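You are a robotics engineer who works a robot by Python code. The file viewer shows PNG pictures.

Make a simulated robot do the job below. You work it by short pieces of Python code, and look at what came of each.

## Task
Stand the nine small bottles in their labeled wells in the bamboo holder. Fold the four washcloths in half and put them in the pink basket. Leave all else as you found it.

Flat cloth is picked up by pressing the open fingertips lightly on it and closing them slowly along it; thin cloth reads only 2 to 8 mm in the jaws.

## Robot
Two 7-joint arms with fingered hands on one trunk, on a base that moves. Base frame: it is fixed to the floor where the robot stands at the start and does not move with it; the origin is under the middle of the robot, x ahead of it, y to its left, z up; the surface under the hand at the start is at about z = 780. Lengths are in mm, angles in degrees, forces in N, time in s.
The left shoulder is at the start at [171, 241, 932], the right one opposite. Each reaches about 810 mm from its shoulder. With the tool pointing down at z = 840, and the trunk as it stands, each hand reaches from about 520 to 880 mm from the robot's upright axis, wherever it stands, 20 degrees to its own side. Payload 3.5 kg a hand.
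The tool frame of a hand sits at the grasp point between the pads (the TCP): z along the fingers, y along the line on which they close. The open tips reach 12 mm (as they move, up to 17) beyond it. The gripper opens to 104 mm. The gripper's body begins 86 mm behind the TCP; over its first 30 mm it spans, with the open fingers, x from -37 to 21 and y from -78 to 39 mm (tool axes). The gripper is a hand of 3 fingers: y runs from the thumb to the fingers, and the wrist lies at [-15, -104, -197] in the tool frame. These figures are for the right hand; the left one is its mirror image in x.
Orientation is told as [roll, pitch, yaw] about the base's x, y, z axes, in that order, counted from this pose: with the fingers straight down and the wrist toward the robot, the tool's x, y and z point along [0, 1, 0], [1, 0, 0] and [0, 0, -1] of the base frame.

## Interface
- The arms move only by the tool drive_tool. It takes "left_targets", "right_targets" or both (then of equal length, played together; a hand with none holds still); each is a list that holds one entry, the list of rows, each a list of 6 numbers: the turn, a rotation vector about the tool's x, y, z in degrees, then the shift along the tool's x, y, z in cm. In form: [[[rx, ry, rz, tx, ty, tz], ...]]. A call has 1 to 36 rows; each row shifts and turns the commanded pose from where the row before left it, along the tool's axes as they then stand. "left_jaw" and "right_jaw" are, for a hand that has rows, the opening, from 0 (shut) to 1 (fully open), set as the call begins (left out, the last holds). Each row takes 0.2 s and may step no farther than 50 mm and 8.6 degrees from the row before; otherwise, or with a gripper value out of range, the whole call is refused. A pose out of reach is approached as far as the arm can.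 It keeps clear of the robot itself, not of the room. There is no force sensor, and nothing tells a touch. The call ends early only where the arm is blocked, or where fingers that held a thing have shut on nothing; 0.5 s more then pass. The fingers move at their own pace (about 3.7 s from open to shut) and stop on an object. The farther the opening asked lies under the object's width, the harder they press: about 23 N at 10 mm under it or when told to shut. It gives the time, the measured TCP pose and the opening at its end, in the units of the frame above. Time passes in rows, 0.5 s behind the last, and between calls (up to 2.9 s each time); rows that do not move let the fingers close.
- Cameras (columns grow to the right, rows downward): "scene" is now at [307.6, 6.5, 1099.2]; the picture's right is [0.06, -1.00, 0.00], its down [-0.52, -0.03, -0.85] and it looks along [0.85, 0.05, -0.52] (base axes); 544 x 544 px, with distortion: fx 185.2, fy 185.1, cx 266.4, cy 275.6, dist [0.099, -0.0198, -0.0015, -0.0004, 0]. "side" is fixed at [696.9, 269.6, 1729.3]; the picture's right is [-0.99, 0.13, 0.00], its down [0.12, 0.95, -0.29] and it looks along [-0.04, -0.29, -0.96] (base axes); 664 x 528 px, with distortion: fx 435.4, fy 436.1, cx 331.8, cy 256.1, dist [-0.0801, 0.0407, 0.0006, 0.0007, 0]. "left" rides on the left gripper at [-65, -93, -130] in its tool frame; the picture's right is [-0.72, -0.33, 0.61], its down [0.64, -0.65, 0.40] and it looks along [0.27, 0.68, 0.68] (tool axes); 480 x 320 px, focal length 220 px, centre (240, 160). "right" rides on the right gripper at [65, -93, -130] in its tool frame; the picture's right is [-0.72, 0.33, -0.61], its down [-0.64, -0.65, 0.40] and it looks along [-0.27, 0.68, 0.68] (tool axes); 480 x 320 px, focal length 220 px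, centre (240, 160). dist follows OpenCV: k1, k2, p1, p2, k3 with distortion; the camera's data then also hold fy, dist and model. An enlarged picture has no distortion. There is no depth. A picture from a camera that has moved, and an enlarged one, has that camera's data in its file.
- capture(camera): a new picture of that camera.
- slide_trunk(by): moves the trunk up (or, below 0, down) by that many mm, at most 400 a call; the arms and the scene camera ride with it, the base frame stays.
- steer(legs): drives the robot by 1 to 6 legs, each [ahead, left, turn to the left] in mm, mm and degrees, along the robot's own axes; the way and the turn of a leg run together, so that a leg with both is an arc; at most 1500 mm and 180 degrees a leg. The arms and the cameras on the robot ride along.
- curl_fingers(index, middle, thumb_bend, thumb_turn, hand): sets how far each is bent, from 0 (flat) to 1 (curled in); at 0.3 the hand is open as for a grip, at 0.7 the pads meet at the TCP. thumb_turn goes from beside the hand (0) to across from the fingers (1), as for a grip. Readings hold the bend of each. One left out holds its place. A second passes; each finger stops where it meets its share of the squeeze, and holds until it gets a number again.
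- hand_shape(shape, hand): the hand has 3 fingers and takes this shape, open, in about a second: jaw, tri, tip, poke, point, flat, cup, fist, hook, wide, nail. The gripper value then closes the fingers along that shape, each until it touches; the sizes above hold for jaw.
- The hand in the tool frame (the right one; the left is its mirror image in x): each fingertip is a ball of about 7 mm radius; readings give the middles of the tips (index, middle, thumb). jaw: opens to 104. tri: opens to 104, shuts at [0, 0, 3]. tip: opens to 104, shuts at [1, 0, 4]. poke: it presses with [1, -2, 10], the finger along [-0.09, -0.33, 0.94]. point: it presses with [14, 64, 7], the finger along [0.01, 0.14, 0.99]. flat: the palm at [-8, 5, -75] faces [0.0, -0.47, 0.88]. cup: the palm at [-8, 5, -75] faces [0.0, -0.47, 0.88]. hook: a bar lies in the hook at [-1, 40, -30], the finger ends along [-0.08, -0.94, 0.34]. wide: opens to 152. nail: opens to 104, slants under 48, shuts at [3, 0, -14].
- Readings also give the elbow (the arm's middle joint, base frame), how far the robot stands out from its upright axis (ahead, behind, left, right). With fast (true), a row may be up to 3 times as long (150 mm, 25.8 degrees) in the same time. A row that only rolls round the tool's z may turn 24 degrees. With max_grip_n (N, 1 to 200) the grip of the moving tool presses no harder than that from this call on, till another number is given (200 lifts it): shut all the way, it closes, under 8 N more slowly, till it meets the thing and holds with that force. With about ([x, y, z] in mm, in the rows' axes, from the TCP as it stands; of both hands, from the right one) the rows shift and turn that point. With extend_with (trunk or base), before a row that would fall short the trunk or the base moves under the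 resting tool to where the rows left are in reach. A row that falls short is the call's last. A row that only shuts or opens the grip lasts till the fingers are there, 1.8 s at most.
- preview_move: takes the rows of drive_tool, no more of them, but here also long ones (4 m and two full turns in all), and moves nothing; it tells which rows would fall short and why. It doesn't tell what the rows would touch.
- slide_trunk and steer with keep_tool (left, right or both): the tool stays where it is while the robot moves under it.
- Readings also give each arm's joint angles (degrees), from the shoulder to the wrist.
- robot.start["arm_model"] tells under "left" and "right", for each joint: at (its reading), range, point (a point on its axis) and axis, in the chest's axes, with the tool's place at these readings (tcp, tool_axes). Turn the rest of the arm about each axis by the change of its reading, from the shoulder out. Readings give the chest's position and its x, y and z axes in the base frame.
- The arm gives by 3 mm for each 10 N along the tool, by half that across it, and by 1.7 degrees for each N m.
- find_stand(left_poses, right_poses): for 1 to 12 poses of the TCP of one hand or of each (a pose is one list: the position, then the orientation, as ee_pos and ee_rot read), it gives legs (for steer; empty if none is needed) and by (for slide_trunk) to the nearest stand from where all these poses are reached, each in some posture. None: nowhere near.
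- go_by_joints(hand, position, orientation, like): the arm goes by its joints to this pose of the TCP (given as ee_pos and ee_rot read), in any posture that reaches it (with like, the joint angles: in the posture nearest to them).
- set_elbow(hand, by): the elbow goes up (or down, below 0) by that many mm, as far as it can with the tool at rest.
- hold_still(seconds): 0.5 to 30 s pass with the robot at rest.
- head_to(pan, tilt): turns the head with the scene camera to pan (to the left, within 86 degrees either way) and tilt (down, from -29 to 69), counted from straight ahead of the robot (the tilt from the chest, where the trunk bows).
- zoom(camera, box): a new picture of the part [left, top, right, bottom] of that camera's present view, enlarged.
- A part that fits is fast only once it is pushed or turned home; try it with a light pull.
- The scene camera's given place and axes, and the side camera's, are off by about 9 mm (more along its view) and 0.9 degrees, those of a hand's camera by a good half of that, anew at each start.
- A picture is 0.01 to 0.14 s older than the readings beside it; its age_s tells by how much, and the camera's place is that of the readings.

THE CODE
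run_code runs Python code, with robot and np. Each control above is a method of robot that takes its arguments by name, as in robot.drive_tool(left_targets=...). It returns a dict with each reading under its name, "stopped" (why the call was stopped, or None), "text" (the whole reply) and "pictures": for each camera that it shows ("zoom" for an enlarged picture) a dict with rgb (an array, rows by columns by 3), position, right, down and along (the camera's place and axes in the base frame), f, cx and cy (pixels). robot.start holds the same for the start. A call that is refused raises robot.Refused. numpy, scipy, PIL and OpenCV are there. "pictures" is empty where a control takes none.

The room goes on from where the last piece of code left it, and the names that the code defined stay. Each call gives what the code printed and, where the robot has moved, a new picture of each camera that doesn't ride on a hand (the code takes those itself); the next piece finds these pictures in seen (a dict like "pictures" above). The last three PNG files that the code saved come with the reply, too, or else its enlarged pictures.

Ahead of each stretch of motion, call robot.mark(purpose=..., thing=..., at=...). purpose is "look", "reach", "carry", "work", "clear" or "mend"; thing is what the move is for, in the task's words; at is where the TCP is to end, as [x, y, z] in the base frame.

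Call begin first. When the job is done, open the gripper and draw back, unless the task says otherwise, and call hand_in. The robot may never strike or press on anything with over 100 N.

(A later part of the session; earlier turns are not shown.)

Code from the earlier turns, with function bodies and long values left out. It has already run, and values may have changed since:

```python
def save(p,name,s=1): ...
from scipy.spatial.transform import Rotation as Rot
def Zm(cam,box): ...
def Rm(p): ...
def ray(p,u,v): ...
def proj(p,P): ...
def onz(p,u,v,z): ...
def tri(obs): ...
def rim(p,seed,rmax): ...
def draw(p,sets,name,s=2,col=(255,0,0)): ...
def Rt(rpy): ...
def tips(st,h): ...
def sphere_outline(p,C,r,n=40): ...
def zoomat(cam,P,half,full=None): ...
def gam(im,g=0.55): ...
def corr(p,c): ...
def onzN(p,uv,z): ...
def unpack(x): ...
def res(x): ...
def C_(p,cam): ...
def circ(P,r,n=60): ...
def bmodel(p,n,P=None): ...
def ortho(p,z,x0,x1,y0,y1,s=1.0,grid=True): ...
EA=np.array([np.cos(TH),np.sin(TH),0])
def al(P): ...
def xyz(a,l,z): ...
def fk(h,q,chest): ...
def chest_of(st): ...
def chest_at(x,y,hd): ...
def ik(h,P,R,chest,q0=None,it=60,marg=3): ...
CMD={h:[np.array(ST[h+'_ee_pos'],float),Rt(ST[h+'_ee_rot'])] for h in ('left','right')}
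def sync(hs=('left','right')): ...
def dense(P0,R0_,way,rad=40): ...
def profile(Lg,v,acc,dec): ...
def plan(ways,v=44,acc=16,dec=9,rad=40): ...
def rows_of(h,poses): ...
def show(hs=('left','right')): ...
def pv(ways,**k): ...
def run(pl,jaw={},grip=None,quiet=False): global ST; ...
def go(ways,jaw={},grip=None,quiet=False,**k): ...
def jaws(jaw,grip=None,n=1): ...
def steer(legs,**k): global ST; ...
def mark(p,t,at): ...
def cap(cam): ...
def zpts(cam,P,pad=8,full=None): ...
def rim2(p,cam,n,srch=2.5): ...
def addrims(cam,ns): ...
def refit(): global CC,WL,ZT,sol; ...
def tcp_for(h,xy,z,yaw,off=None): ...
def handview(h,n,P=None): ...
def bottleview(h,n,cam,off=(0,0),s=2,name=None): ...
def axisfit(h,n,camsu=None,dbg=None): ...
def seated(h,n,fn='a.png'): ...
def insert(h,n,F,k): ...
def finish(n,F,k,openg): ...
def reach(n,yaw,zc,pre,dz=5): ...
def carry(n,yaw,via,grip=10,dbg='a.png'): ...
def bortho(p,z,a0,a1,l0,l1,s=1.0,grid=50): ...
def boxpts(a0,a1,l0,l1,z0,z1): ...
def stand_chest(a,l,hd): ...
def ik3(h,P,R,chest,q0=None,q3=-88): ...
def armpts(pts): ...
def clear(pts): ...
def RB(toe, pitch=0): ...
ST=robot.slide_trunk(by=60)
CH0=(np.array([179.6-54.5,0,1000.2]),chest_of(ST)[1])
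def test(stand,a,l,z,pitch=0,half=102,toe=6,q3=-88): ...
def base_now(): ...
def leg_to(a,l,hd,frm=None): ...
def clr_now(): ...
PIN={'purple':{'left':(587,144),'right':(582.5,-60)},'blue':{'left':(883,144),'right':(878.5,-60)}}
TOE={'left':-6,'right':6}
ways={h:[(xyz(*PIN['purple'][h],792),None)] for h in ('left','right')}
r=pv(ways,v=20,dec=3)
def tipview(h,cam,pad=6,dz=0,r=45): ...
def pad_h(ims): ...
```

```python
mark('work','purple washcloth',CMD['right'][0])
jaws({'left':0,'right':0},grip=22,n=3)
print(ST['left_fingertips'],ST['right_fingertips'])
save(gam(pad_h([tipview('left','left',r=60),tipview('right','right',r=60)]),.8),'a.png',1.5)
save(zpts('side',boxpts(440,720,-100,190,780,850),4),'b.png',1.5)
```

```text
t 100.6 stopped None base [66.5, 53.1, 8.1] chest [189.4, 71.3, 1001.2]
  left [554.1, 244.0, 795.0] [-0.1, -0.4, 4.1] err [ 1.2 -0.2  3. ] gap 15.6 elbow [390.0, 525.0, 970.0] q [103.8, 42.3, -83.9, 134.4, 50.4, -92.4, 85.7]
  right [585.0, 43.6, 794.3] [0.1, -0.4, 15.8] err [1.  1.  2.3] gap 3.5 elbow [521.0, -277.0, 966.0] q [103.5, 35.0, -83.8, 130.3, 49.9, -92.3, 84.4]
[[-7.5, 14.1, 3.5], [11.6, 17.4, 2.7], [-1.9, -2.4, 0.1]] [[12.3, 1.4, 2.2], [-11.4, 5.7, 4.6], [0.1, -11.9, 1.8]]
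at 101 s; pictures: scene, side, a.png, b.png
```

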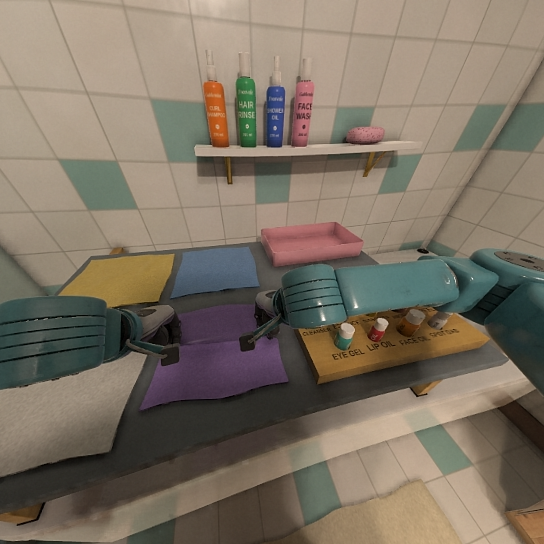

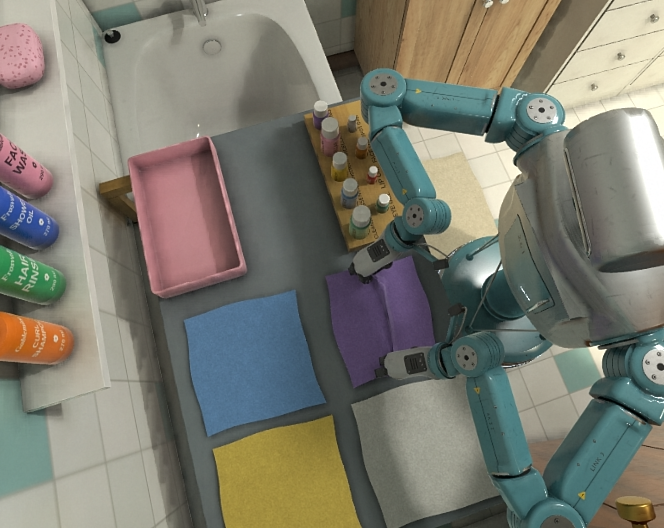

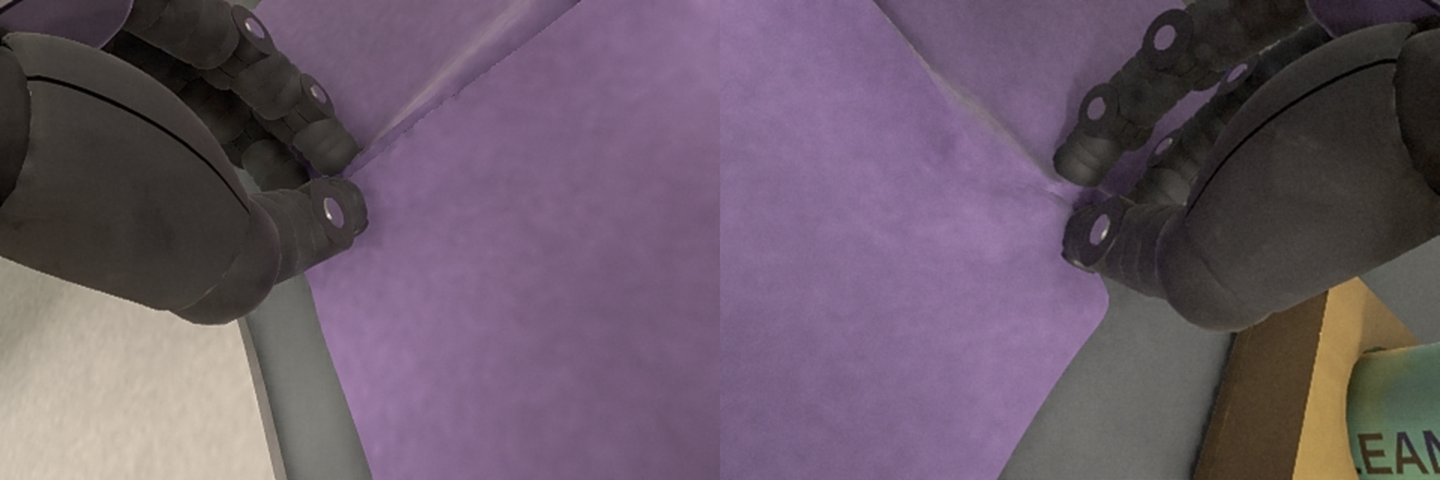

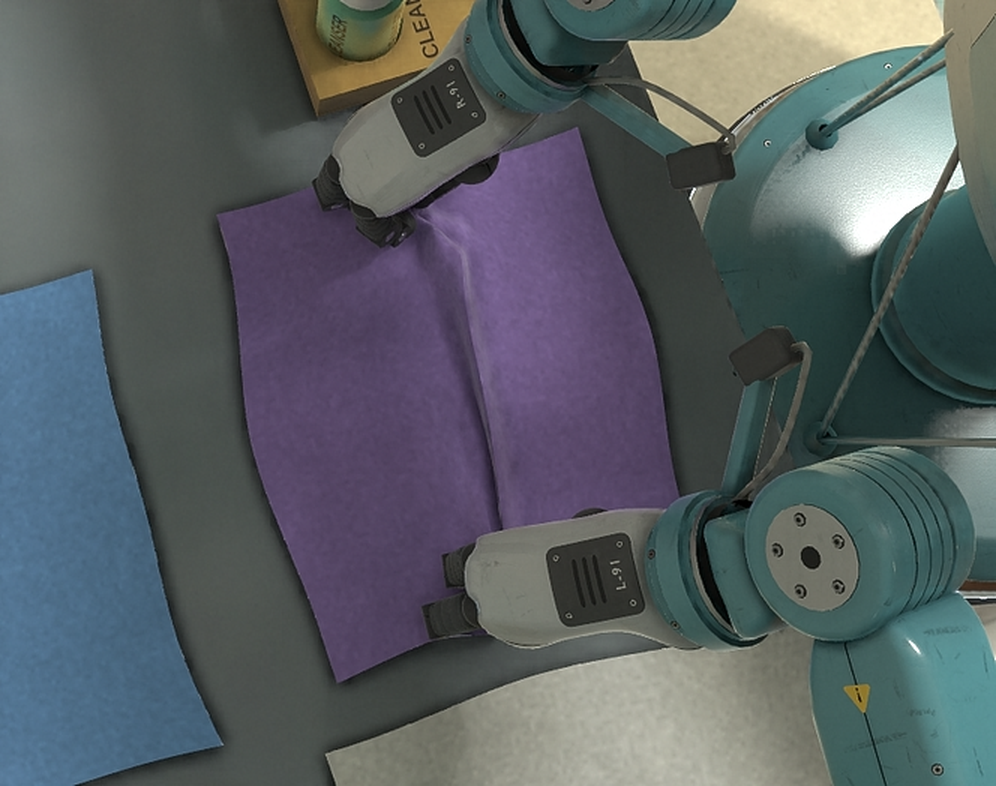

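```python
def both(a,l,z,pitch=0,half=102,r=None,da=0):
    return {h:(xyz(a+s*da,l+s*half,z),RB(TOE[h],pitch))+(() if r is None else (r,)) for h,s in (('left',1),('right',-1))}
def W2(*pts): return {h:[p[h] for p in pts] for h in ('left','right')}
ways=W2(both(586,42,880,r=30),both(640,42,950,8))
r=pv(ways,v=26);assert 'every row is in reach' in r['text']
mark('work','purple washcloth',ways['right'][-1][0])
go(ways,v=26,acc=6);clr_now()
save(gam(pad_h([cap('left')['rgb'],cap('right')['rgb']]),.8),'a.png',1.5)
save(zpts('side',boxpts(520,760,-100,190,780,960),4),'b.png',1.5)
save(zpts('scene',boxpts(600,680,-110,200,780,980),4),'c.png',1.5)
```

```text
9 rows: every row is in reach
left fingertips at the last pose, as now bent (base frame): [[620.0, 247.0, 949.0], [622.0, 265.0, 950.0], [602.0, 251.0, 950.0]]
right fingertips at the last pose, as now bent (base frame): [[640.0, 65.0, 948.0], [649.0, 42.0, 947.0], [630.0, 49.0, 946.0]]
t 103.1 stopped None base [66.5, 53.0, 8.1] chest [189.7, 71.2, 1001.3]
  left [604.6, 252.5, 949.6] [0.9, -7.6, 3.8] err [-0.5 -1.  -0.4] gap 13.7 elbow [398.0, 511.0, 1046.0] q [119.9, 38.7, -72.1, 121.7, 64.9, -97.2, 73.3]
  right [640.3, 53.5, 950.4] [-0.6, -7.7, 16.0] err [-0.4  0.9  0.4] gap 0.0 elbow [523.0, -262.0, 1048.0] q [119.8, 31.6, -72.7, 116.7, 63.6, -95.3, 72.0]
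  left clear door,knob,bottles (69, 67, 334) al [639.4 143.1 949.6]
  right clear door,knob,bottles (567, 556, 113) al [639.8 -59.1 950.4]
  stand [74. 42.] 7.8
at 105 s; pictures: scene, side, a.png, b.png, c.png
```

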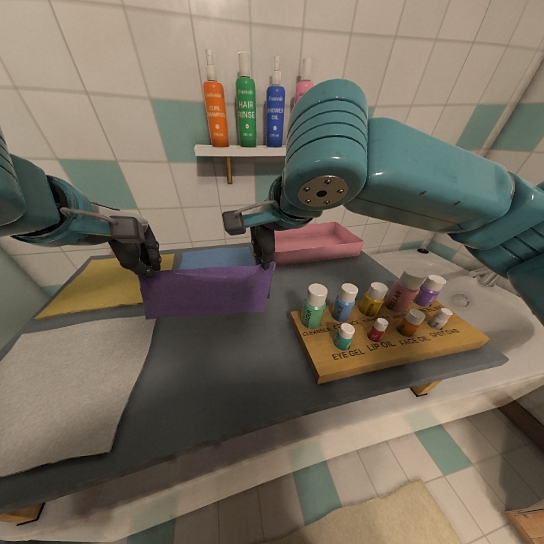

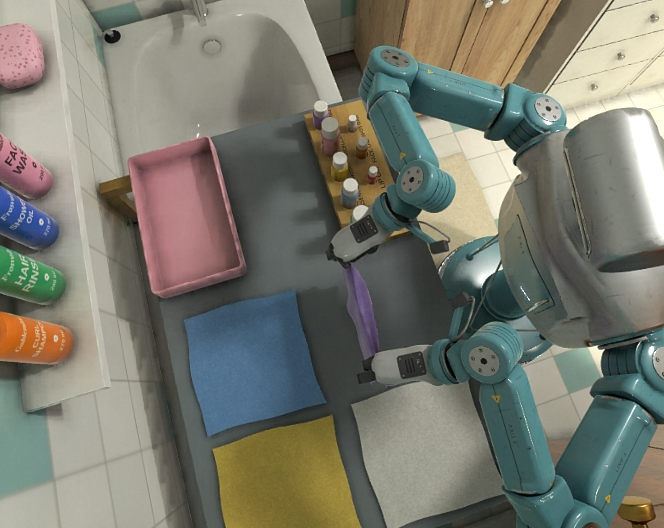

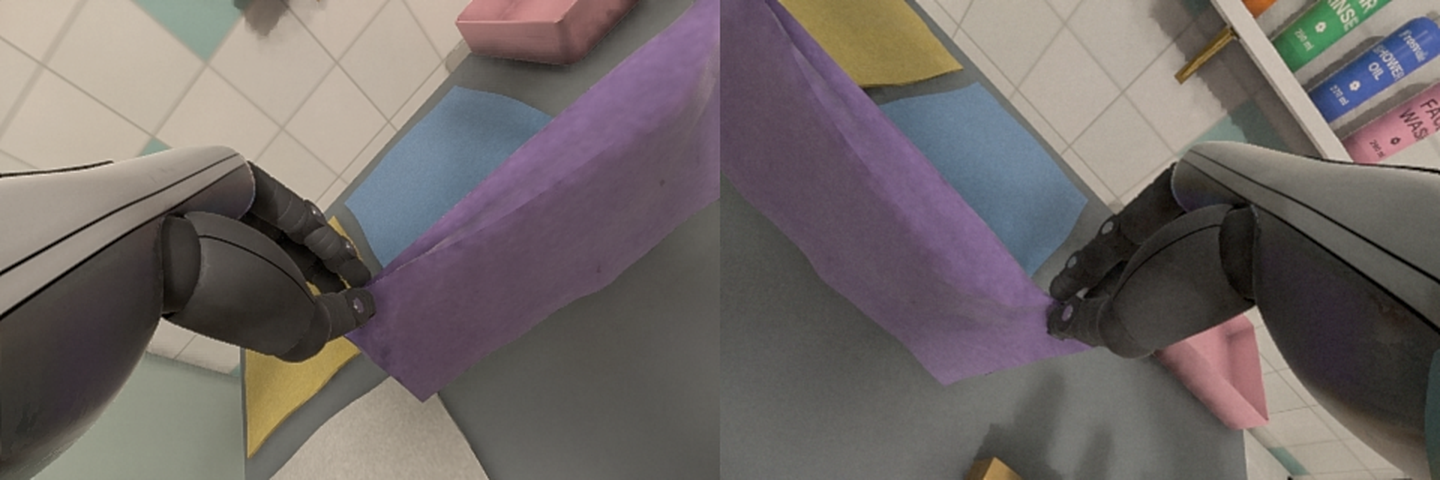

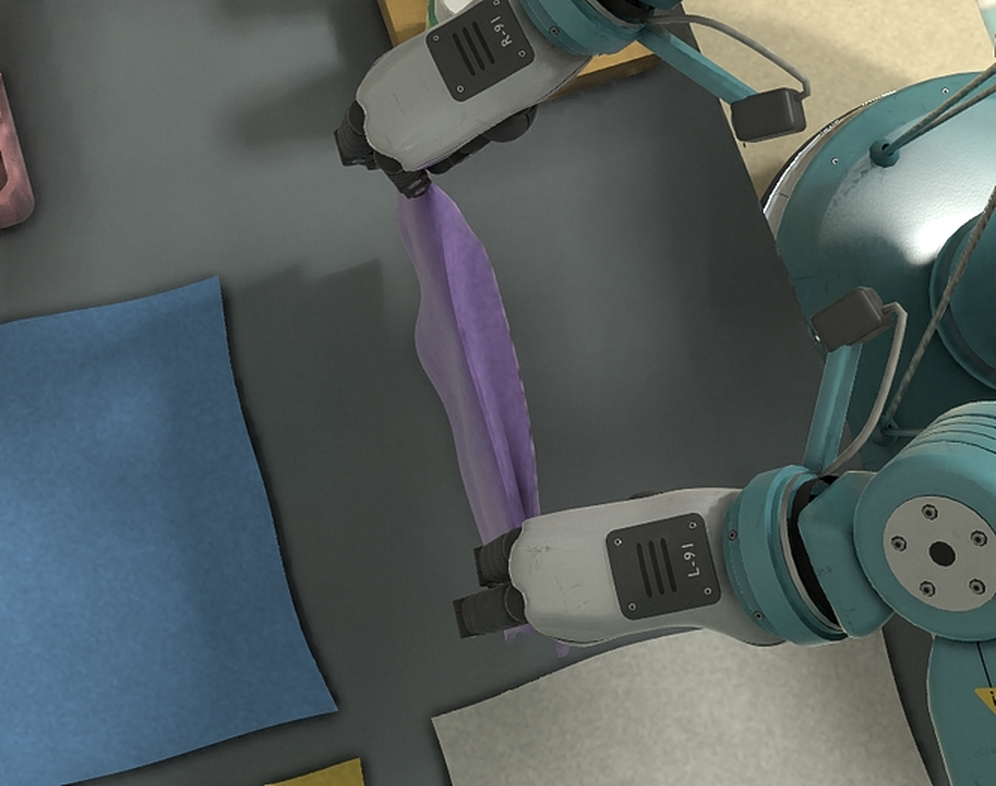

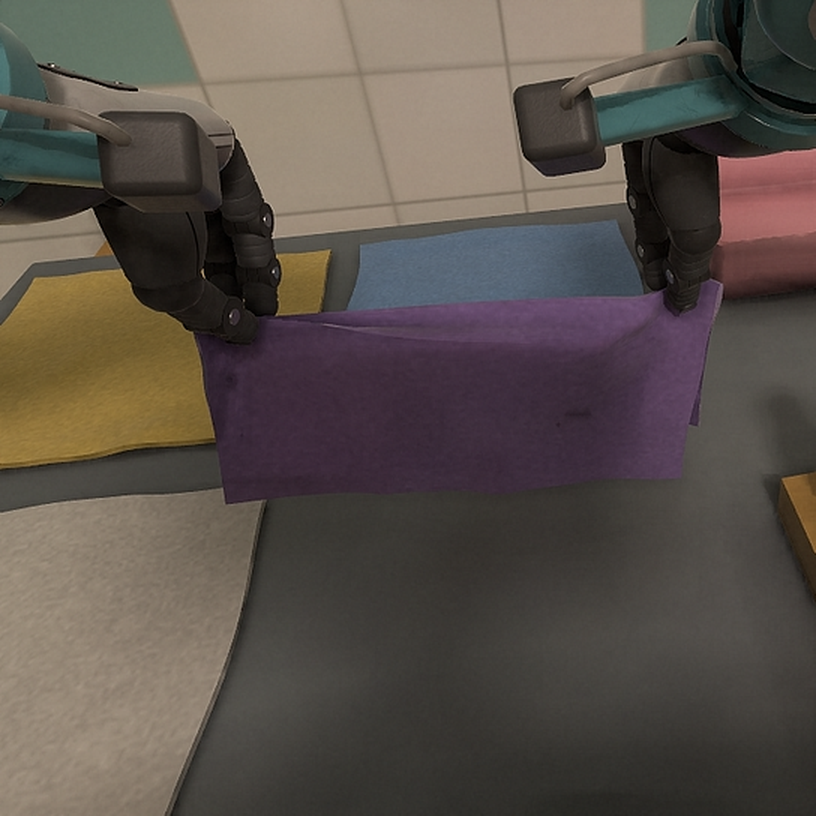

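```python
zs_=C_(zpts('scene',boxpts(600,680,-110,200,780,980),4),'scene');Lp=C_(cap('left'),'left');Rp=C_(cap('right'),'right')
for o in ([(zs_,225/1.5,503/1.5),(Lp,425/1.5,402/1.5)],[(zs_,682/1.5,478/1.5),(Rp,227/1.5,385/1.5)]):
    P,r=tri(o);print(al(P).round(0),np.round(r,1))
def ona(p,u,v,a):
    o,d=ray(p,u,v);return o+d*(a-o@EA)/(d@EA)
print('far flap corner',[al(ona(zs_,699/1.5,426/1.5,a)).round(0) for a in (645,655,665)],'top',al(ona(zs_,720/1.5,283/1.5,640)).round(0),al(ona(zs_,480/1.5,303/1.5,640)).round(0))
save(gam(zpts('scene',boxpts(630,650,-90,170,900,970),2)['rgb'],.6),'a.png',2)
save(gam(zpts('left',boxpts(630,650,-60,170,900,970),2)['rgb'],.6),'b.png',2)
save(gam(zpts('right',boxpts(630,650,-90,140,900,970),2)['rgb'],.6),'c.png',2)
```

```text
[635. 182. 843.] [0.8 0.8]
[630. -64. 804.] [0.3 0.3]
far flap corner [array([645., -78., 832.]), array([655., -80., 822.]), array([665., -83., 811.])] top [640. -85. 939.] [640.  36. 945.]
at 105 s; pictures: a.png, b.png, c.png
```

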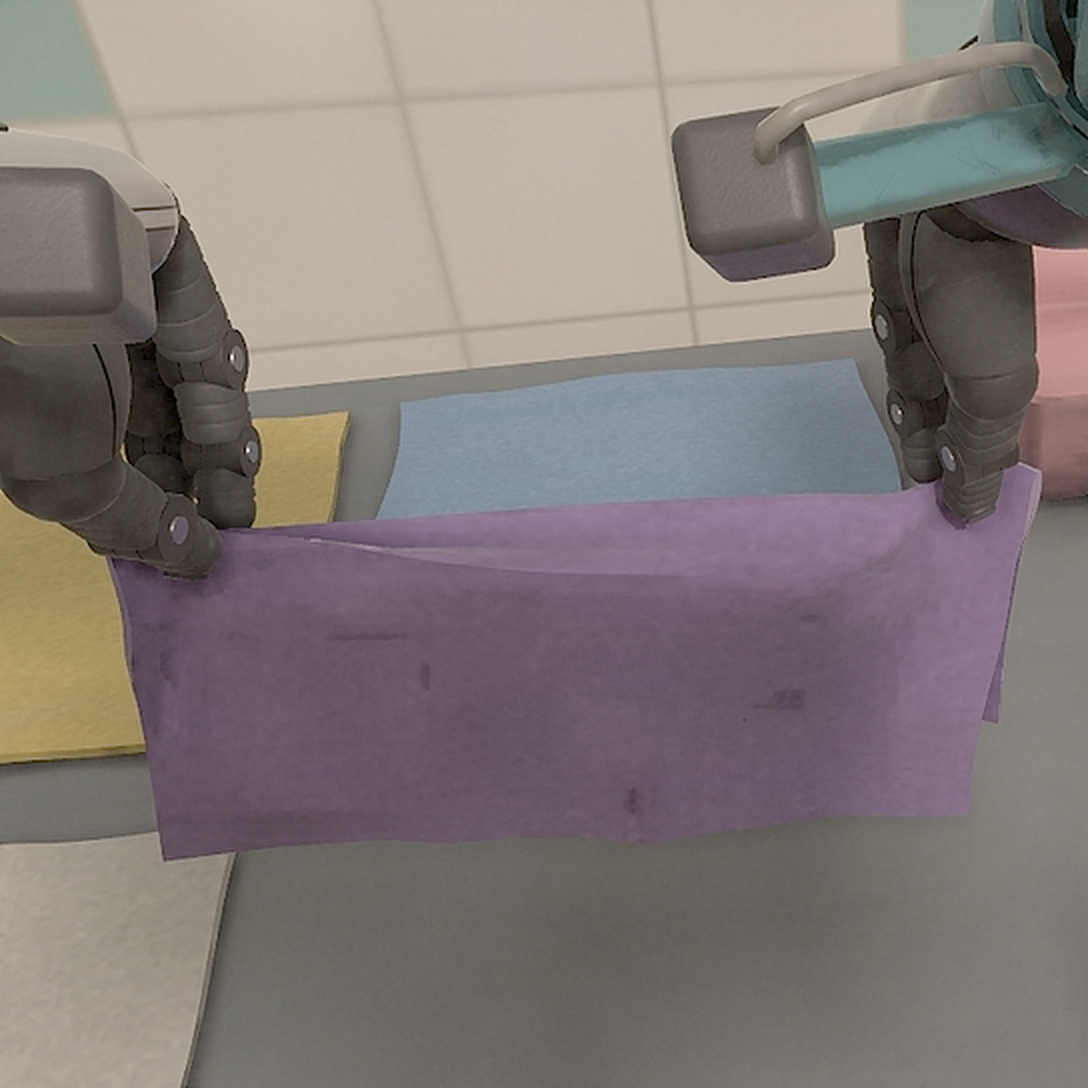

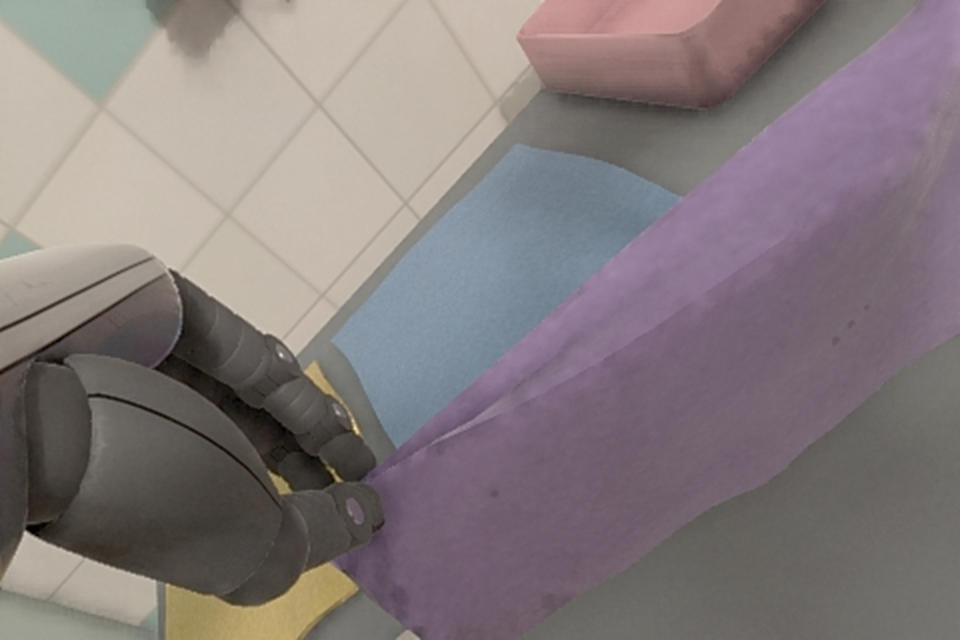

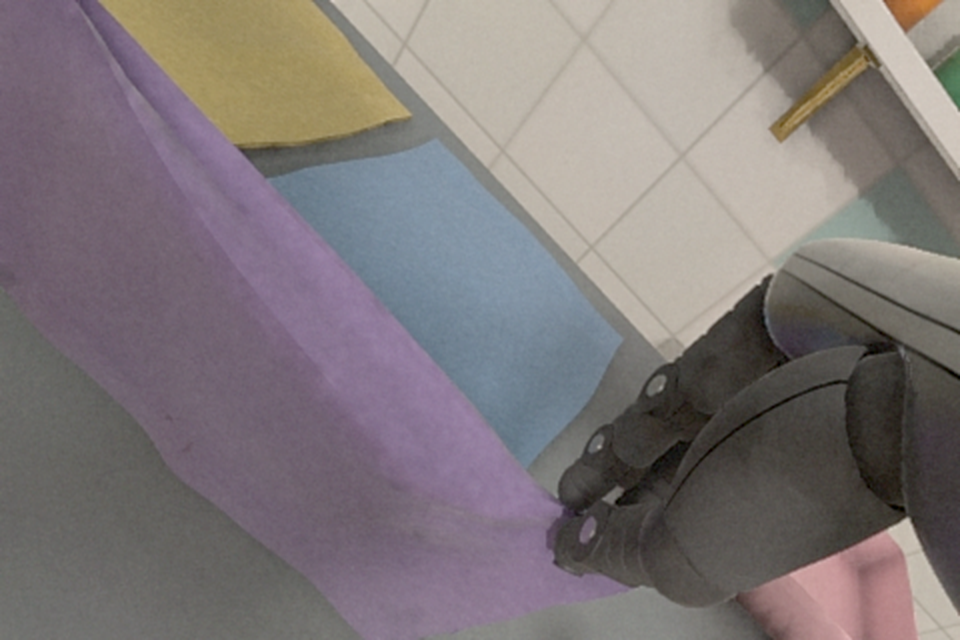

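```python
def rel_both(ahead,left,z,pitch,half=102,r=None):
    p,hd=base_now();t=np.radians(hd);ea=np.array([np.cos(t),np.sin(t),0]);el=np.array([-np.sin(t),np.cos(t),0]);Rz=Rot.from_euler('z',hd-10.05,degrees=True).as_matrix()
    return {h:(np.r_[p,z]+ahead*ea+(left+s*half)*el,Rz@RB(TOE[h],pitch))+(() if r is None else (r,)) for h,s in (('left',1),('right',-1))}
ways=W2(rel_both(800,-20,998,25))
r=pv(ways,v=30,acc=6,dec=6);assert 'every row is in reach' in r['text']
mark('carry','purple washcloth',xyz(950,-418,998))
go(ways,v=30,acc=6,dec=6);clr_now()
steer([leg_to(152,-296,10.05)]);clr_now()
save(zpts('scene',boxpts(840,1040,-480,-140,780,1020),4),'a.png',1.5)
```

```text
13 rows: every row is in reach
left fingertips at the last pose, as now bent (base frame): [[863.0, 239.0, 1000.0], [863.0, 255.0, 1003.0], [845.0, 242.0, 997.0]]
right fingertips at the last pose, as now bent (base frame): [[876.0, 49.0, 995.0], [880.0, 30.0, 996.0], [864.0, 37.0, 989.0]]
t 107.8 stopped None base [66.5, 53.0, 8.1] chest [189.6, 71.2, 1001.3]
  left [846.8, 243.5, 998.0] [2.6, -24.8, 1.2] err [-0.5 -0.4  0. ] gap 12.1 elbow [457.0, 409.0, 1049.0] q [119.7, 16.3, -77.7, 66.5, 46.7, -64.5, 48.3]
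  right [874.9, 42.1, 997.9] [-2.8, -24.8, 14.5] err [-0.   0.3 -0.1] gap 0.0 elbow [536.0, -212.0, 1042.0] q [118.3, 22.0, -75.5, 69.8, 47.5, -64.1, 45.0]
  left clear door,knob,bottles (159, 124, 317) al [876.3  92.  998. ]
  right clear door,knob,bottles (667, 623, 109) al [ 868.8 -111.2  997.9]
  stand [74. 42.] 7.8
t 110.6 stopped None base [201.6, -257.4, 9.7] chest [323.0, -237.5, 1001.3]
  left [974.6, -44.1, 997.9] [2.6, -24.9, 3.1] err [0. 0. 0.] gap 11.7 elbow [580.0, 108.0, 1049.0] q [119.7, 16.2, -77.7, 66.3, 46.6, -64.4, 48.3]
  right [1008.7, -243.7, 998.7] [-2.8, -24.8, 16.4] err [0. 0. 0.] gap 0.0 elbow [679.0, -509.0, 1043.0] q [118.4, 21.9, -75.5, 69.8, 47.5, -64.1, 45.0]
  left clear door,knob,bottles (487, 447, 136) al [ 951.9 -213.5  997.9]
  right clear door,knob,bottles (984, 938, 158) al [ 950.7 -416.   998.7]
  stand [ 152. -289.] 9.7
at 112 s; pictures: scene, side, a.png
```

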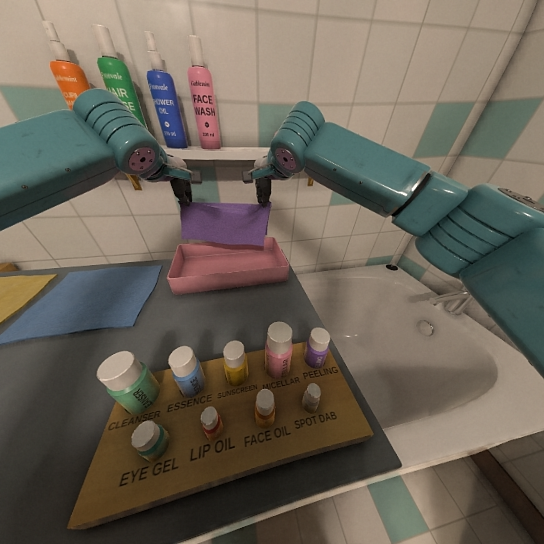

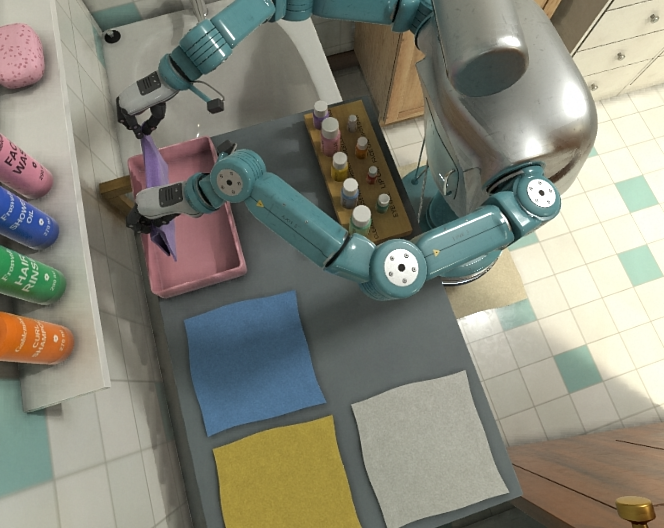

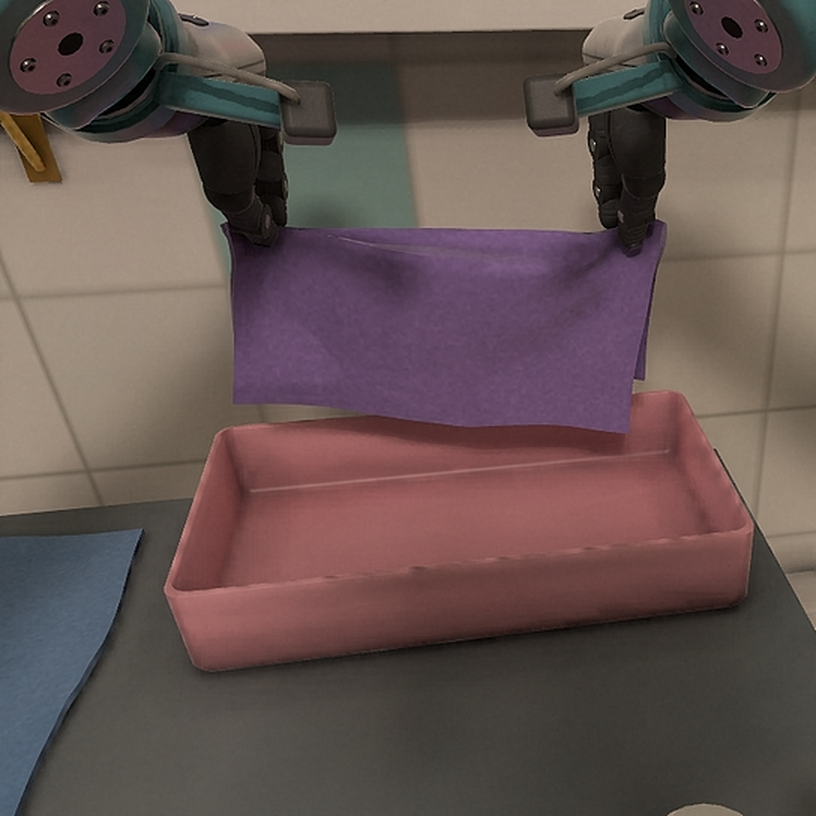

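```python
LB=-315
ways=W2(both(1004,LB,962,30,r=18),both(1012,LB,930,30,r=8),both(992,LB,914,27,r=12),both(945,LB,866,14,r=20),both(900,LB,817,0))
r=pv(ways,v=18,acc=6,dec=4);assert 'every row is in reach' in r['text']
mark('carry','purple washcloth',ways['right'][-1][0])
go(ways,v=18,acc=6,dec=4);clr_now()
def basketviews():
    save(zpts('scene',boxpts(840,1040,-480,-140,780,880),4),'a.png',1.6)
    save(gam(zpts('side',boxpts(830,1050,-490,-130,780,860),2)['rgb'],.8),'b.png',1.5)
    save(gam(pad_h([cap('left')['rgb'],cap('right')['rgb']]),.8),'c.png',1.5)
basketviews()
```

```text
19 rows: every row is in reach
left fingertips at the last pose, as now bent (base frame): [[938.0, -57.0, 813.0], [939.0, -41.0, 814.0], [922.0, -54.0, 817.0]]
right fingertips at the last pose, as now bent (base frame): [[959.0, -247.0, 813.0], [963.0, -265.0, 813.0], [946.0, -259.0, 814.0]]
t 115.8 stopped None base [201.9, -257.9, 9.7] chest [323.4, -238.3, 1001.3]
  left [923.9, -54.3, 816.8] [0.2, -0.1, 3.9] err [ 0.5 -1.6 -0.2] gap 11.3 elbow [586.0, 105.0, 981.0] q [106.5, 15.6, -78.9, 65.2, 56.5, -70.8, 45.6]
  right [959.6, -253.9, 816.8] [0.0, 0.0, 16.0] err [ 0.6 -0.4 -0.2] gap 0.0 elbow [683.0, -508.0, 977.0] q [105.5, 21.7, -77.3, 68.4, 57.8, -69.9, 41.7]
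  left clear door,knob,bottles (490, 447, 87) al [ 900.2 -214.7  816.8]
  right clear door,knob,bottles (991, 939, 114) al [ 900.6 -417.5  816.8]
  stand [ 152. -290.] 9.7
at 116 s; pictures: scene, side, a.png, b.png, c.png
```

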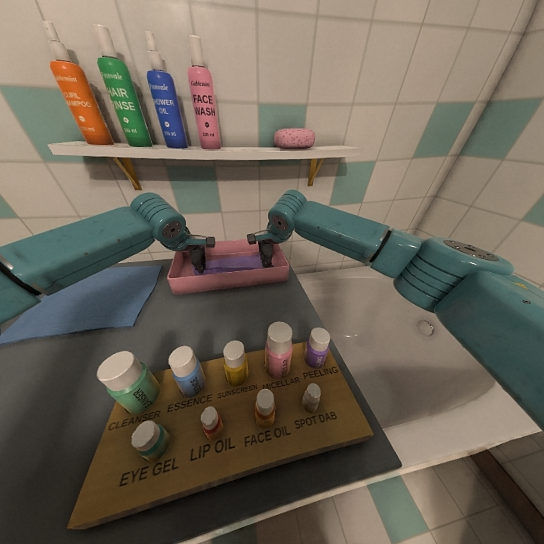

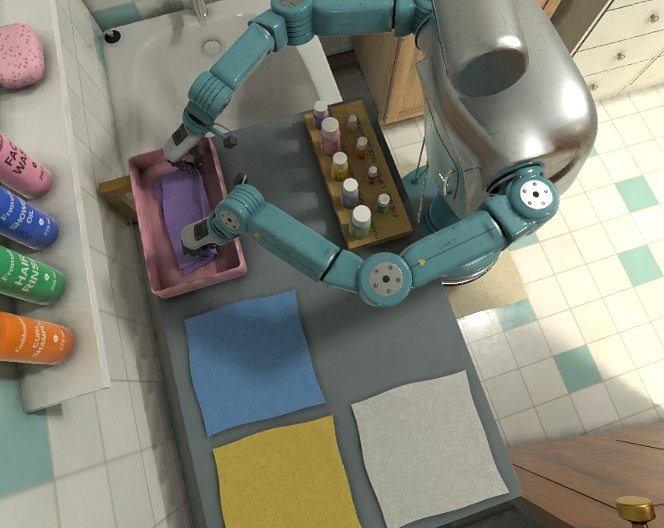

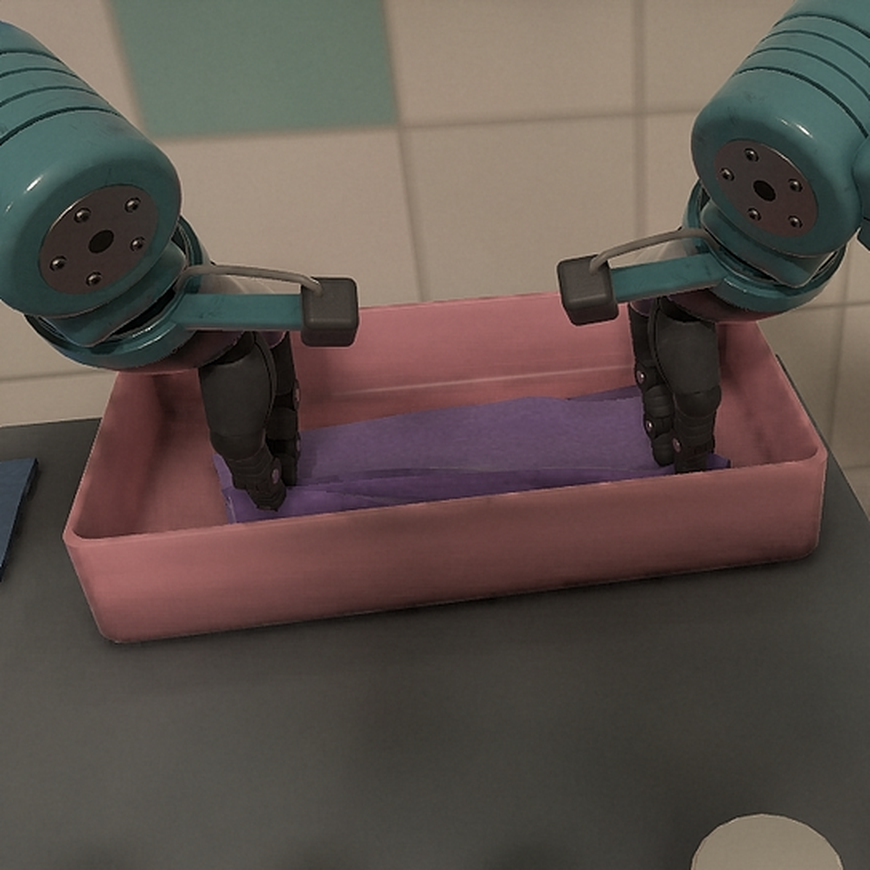

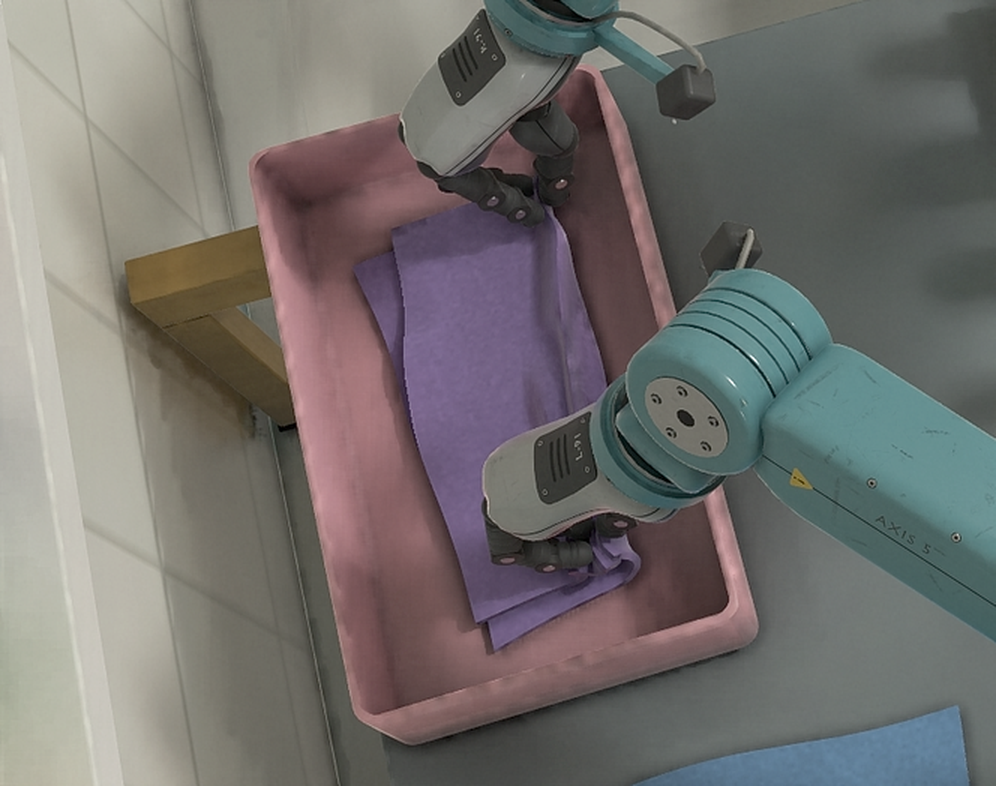

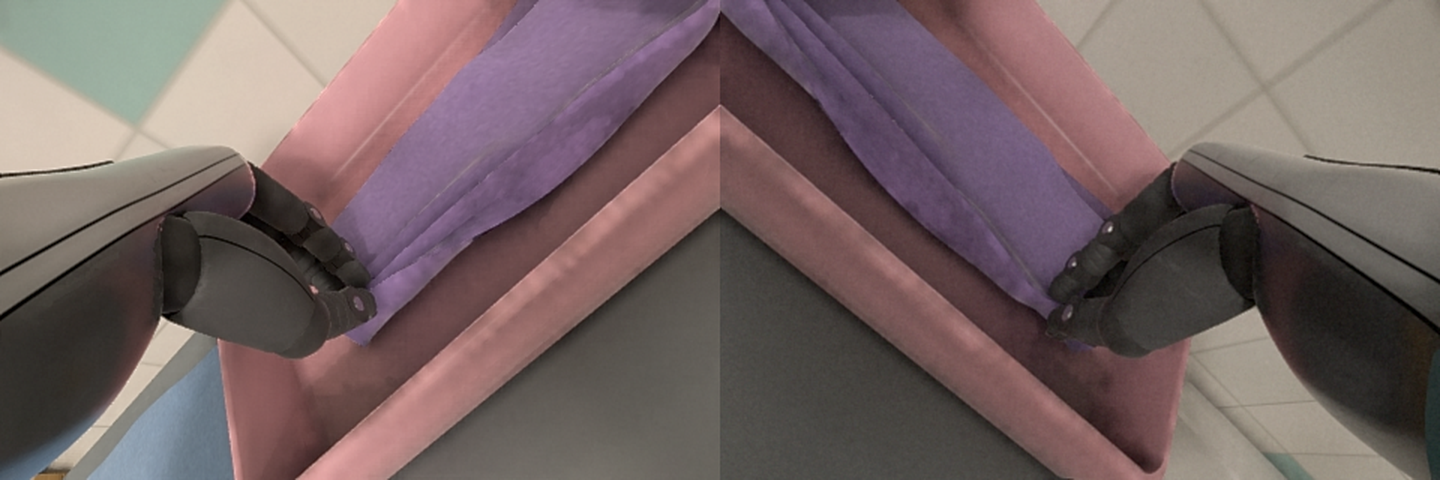

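```python
mark('clear','purple washcloth',xyz(880,LB-102,930))
jaws({'left':30,'right':26})
ways=W2(both(901,LB,860,0,r=20),both(872,LB,935,0))
r=pv(ways);assert 'every row is in reach' in r['text']
go(ways,jaw={'left':36,'right':36},v=30,acc=5);clr_now()
basketviews()
zb=C_(zpts('side',boxpts(830,1050,-490,-130,780,840),4),'side');zs_=C_(zpts('scene',boxpts(840,1040,-480,-140,780,850),4),'scene')
save(np.vstack([bortho(zb,792,820,1070,-510,-110,2.4),bortho(zs_,792,820,1070,-510,-110,2.4)]),'c.png')
```

```text
t 117.6 stopped None base [201.9, -257.9, 9.7] chest [323.3, -238.3, 1001.3]
  left [923.9, -53.5, 817.3] [0.3, 0.0, 3.9] err [ 0.5 -0.8  0.3] gap 31.2 elbow [586.0, 105.0, 981.0] q [106.6, 15.6, -78.8, 65.1, 56.6, -70.9, 45.5]
  right [958.9, -253.7, 817.3] [-0.1, 0.0, 16.1] err [-0.1 -0.2  0.3] gap 26.1 elbow [683.0, -508.0, 977.0] q [105.5, 21.7, -77.3, 68.6, 57.8, -70.1, 41.8]
7 rows: every row is in reach
left fingertips at the last pose, as now bent (base frame): [[918.0, -63.0, 931.0], [917.0, -46.0, 931.0], [873.0, -60.0, 932.0]]
right fingertips at the last pose, as now bent (base frame): [[949.0, -247.0, 931.0], [954.0, -264.0, 931.0], [911.0, -264.0, 932.0]]
t 120.2 stopped None base [201.9, -257.9, 9.7] chest [323.3, -238.3, 1001.5]
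  left [896.0, -58.3, 935.2] [0.2, 0.0, 4.0] err [ 0.2 -0.7  0.2] gap 35.9 elbow [581.0, 109.0, 1041.0] q [117.7, 16.5, -74.4, 68.8, 63.7, -83.2, 44.5]
  right [931.1, -258.4, 934.5] [-0.1, 0.0, 16.1] err [-0.3  0.  -0.5] gap 35.5 elbow [680.0, -513.0, 1035.0] q [116.5, 22.6, -72.8, 72.2, 64.6, -82.8, 41.0]
  left clear door,knob,bottles (486, 447, 132) al [ 872.1 -213.8  935.2]
  right clear door,knob,bottles (984, 939, 156) al [ 871.7 -416.9  934.5]
  stand [ 152. -290.] 9.7
at 120 s; pictures: scene, side, a.png, b.png, c.png
```

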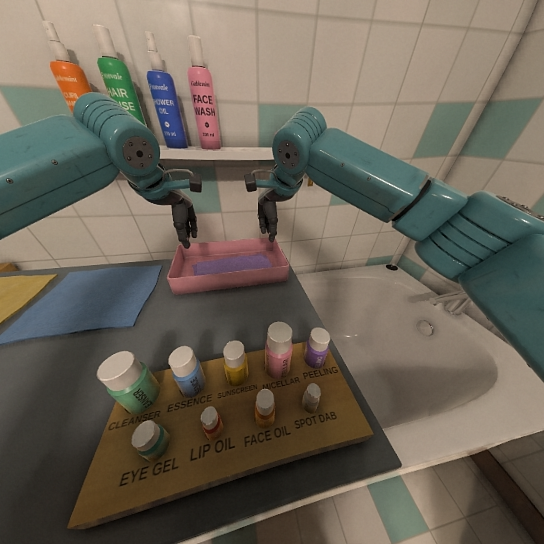

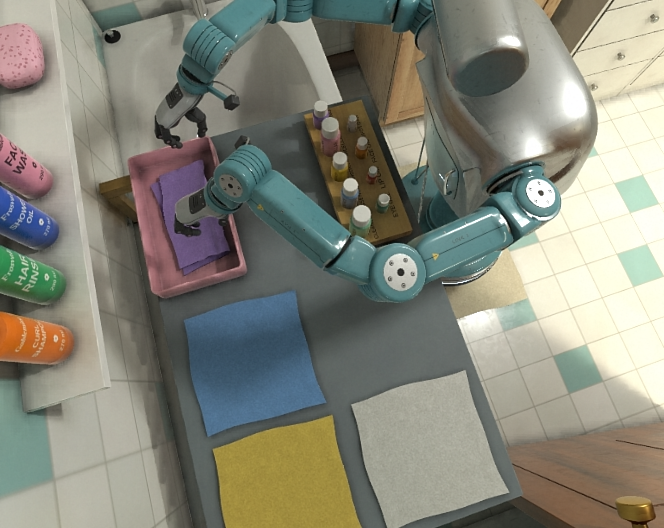

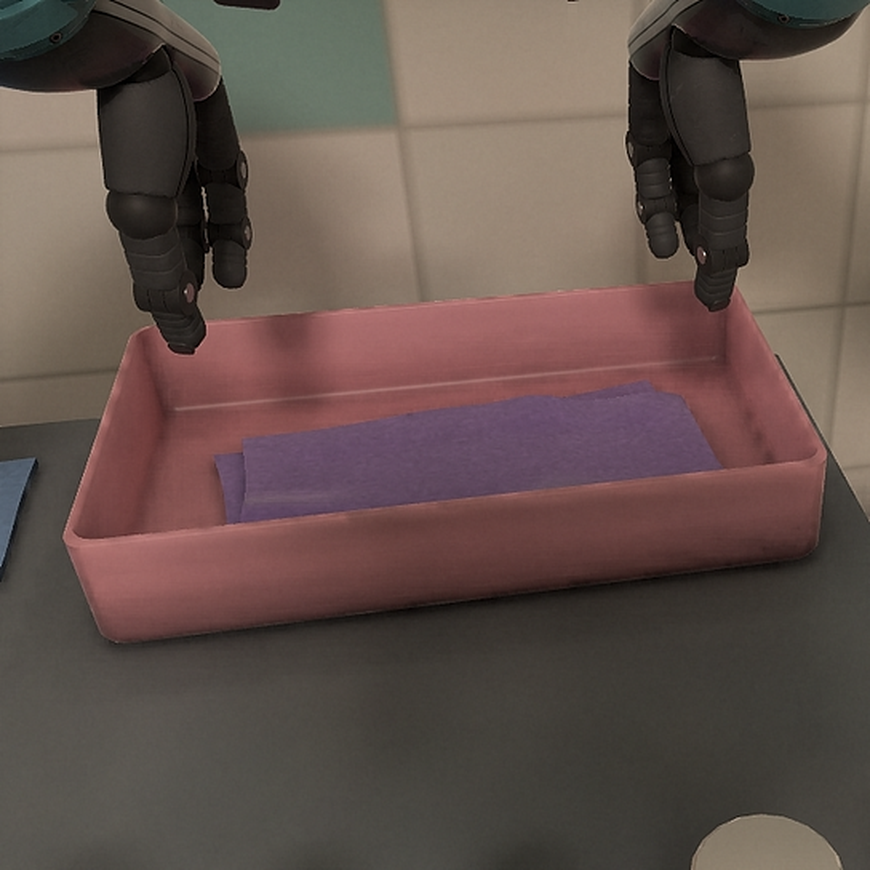

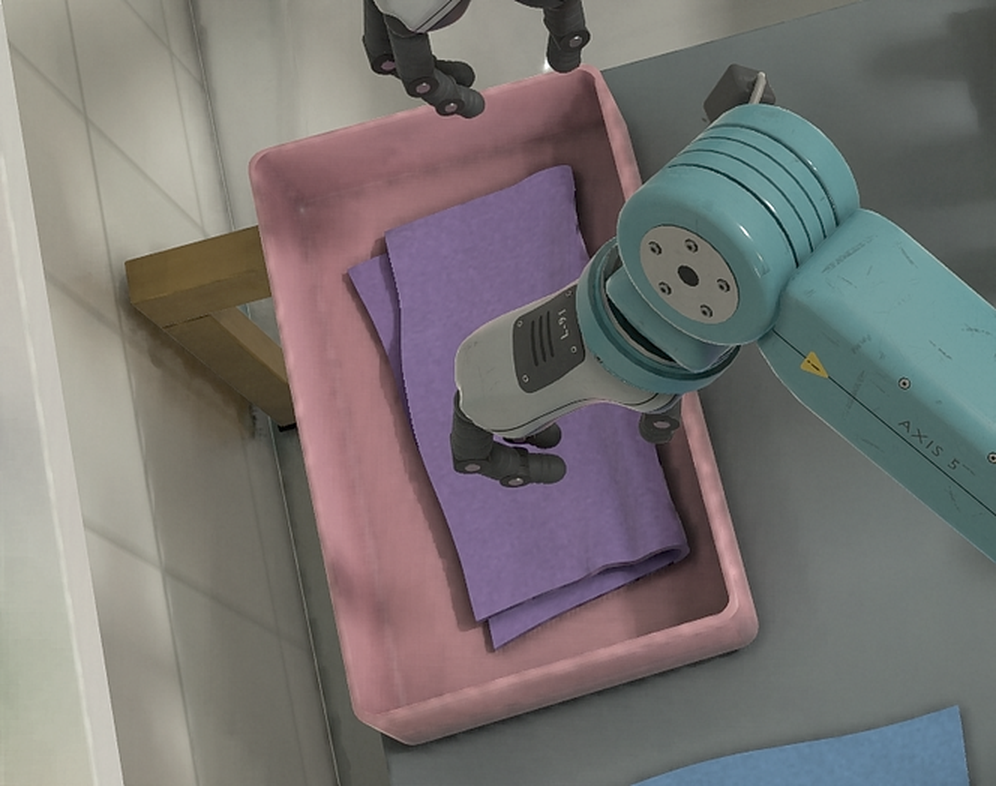

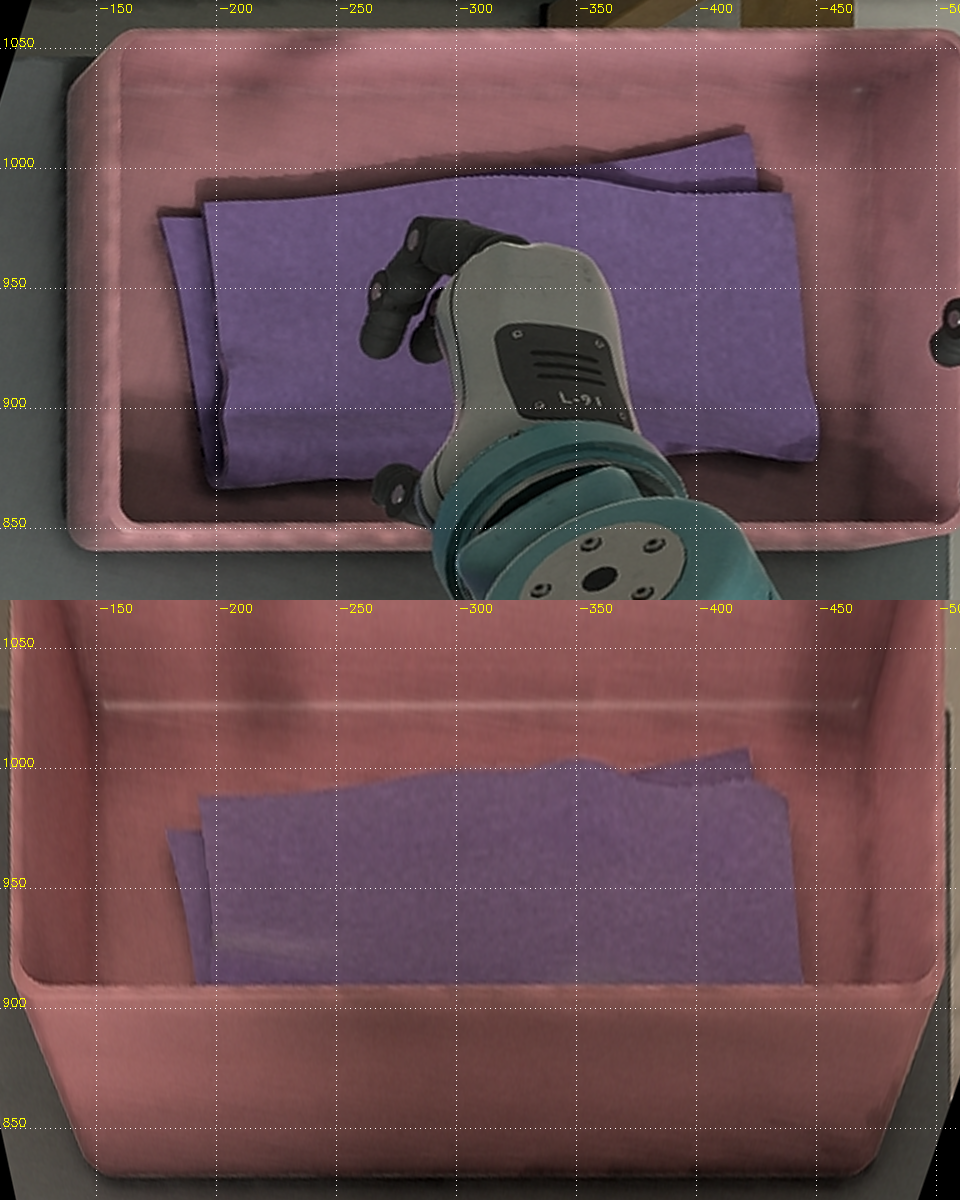

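```python
Rp_=RB(6,10)
ways={'right':[(xyz(945,-416,860),Rp_,25),(xyz(964,-416,825),Rp_,10),(xyz(964,-416,802),Rp_,0),(xyz(985,-407,802),Rp_)]}
pv(ways)
print(chest_of(ST)[0])
```

```text
8 rows: every row is in reach
right fingertips at the last pose, as now bent (base frame): [[1064.0, -216.0, 802.0], [1068.0, -233.0, 802.0], [1017.0, -236.0, 794.0]]
[ 323.3 -238.3 1001.5]
at 120 s; pictures: scene, side
```

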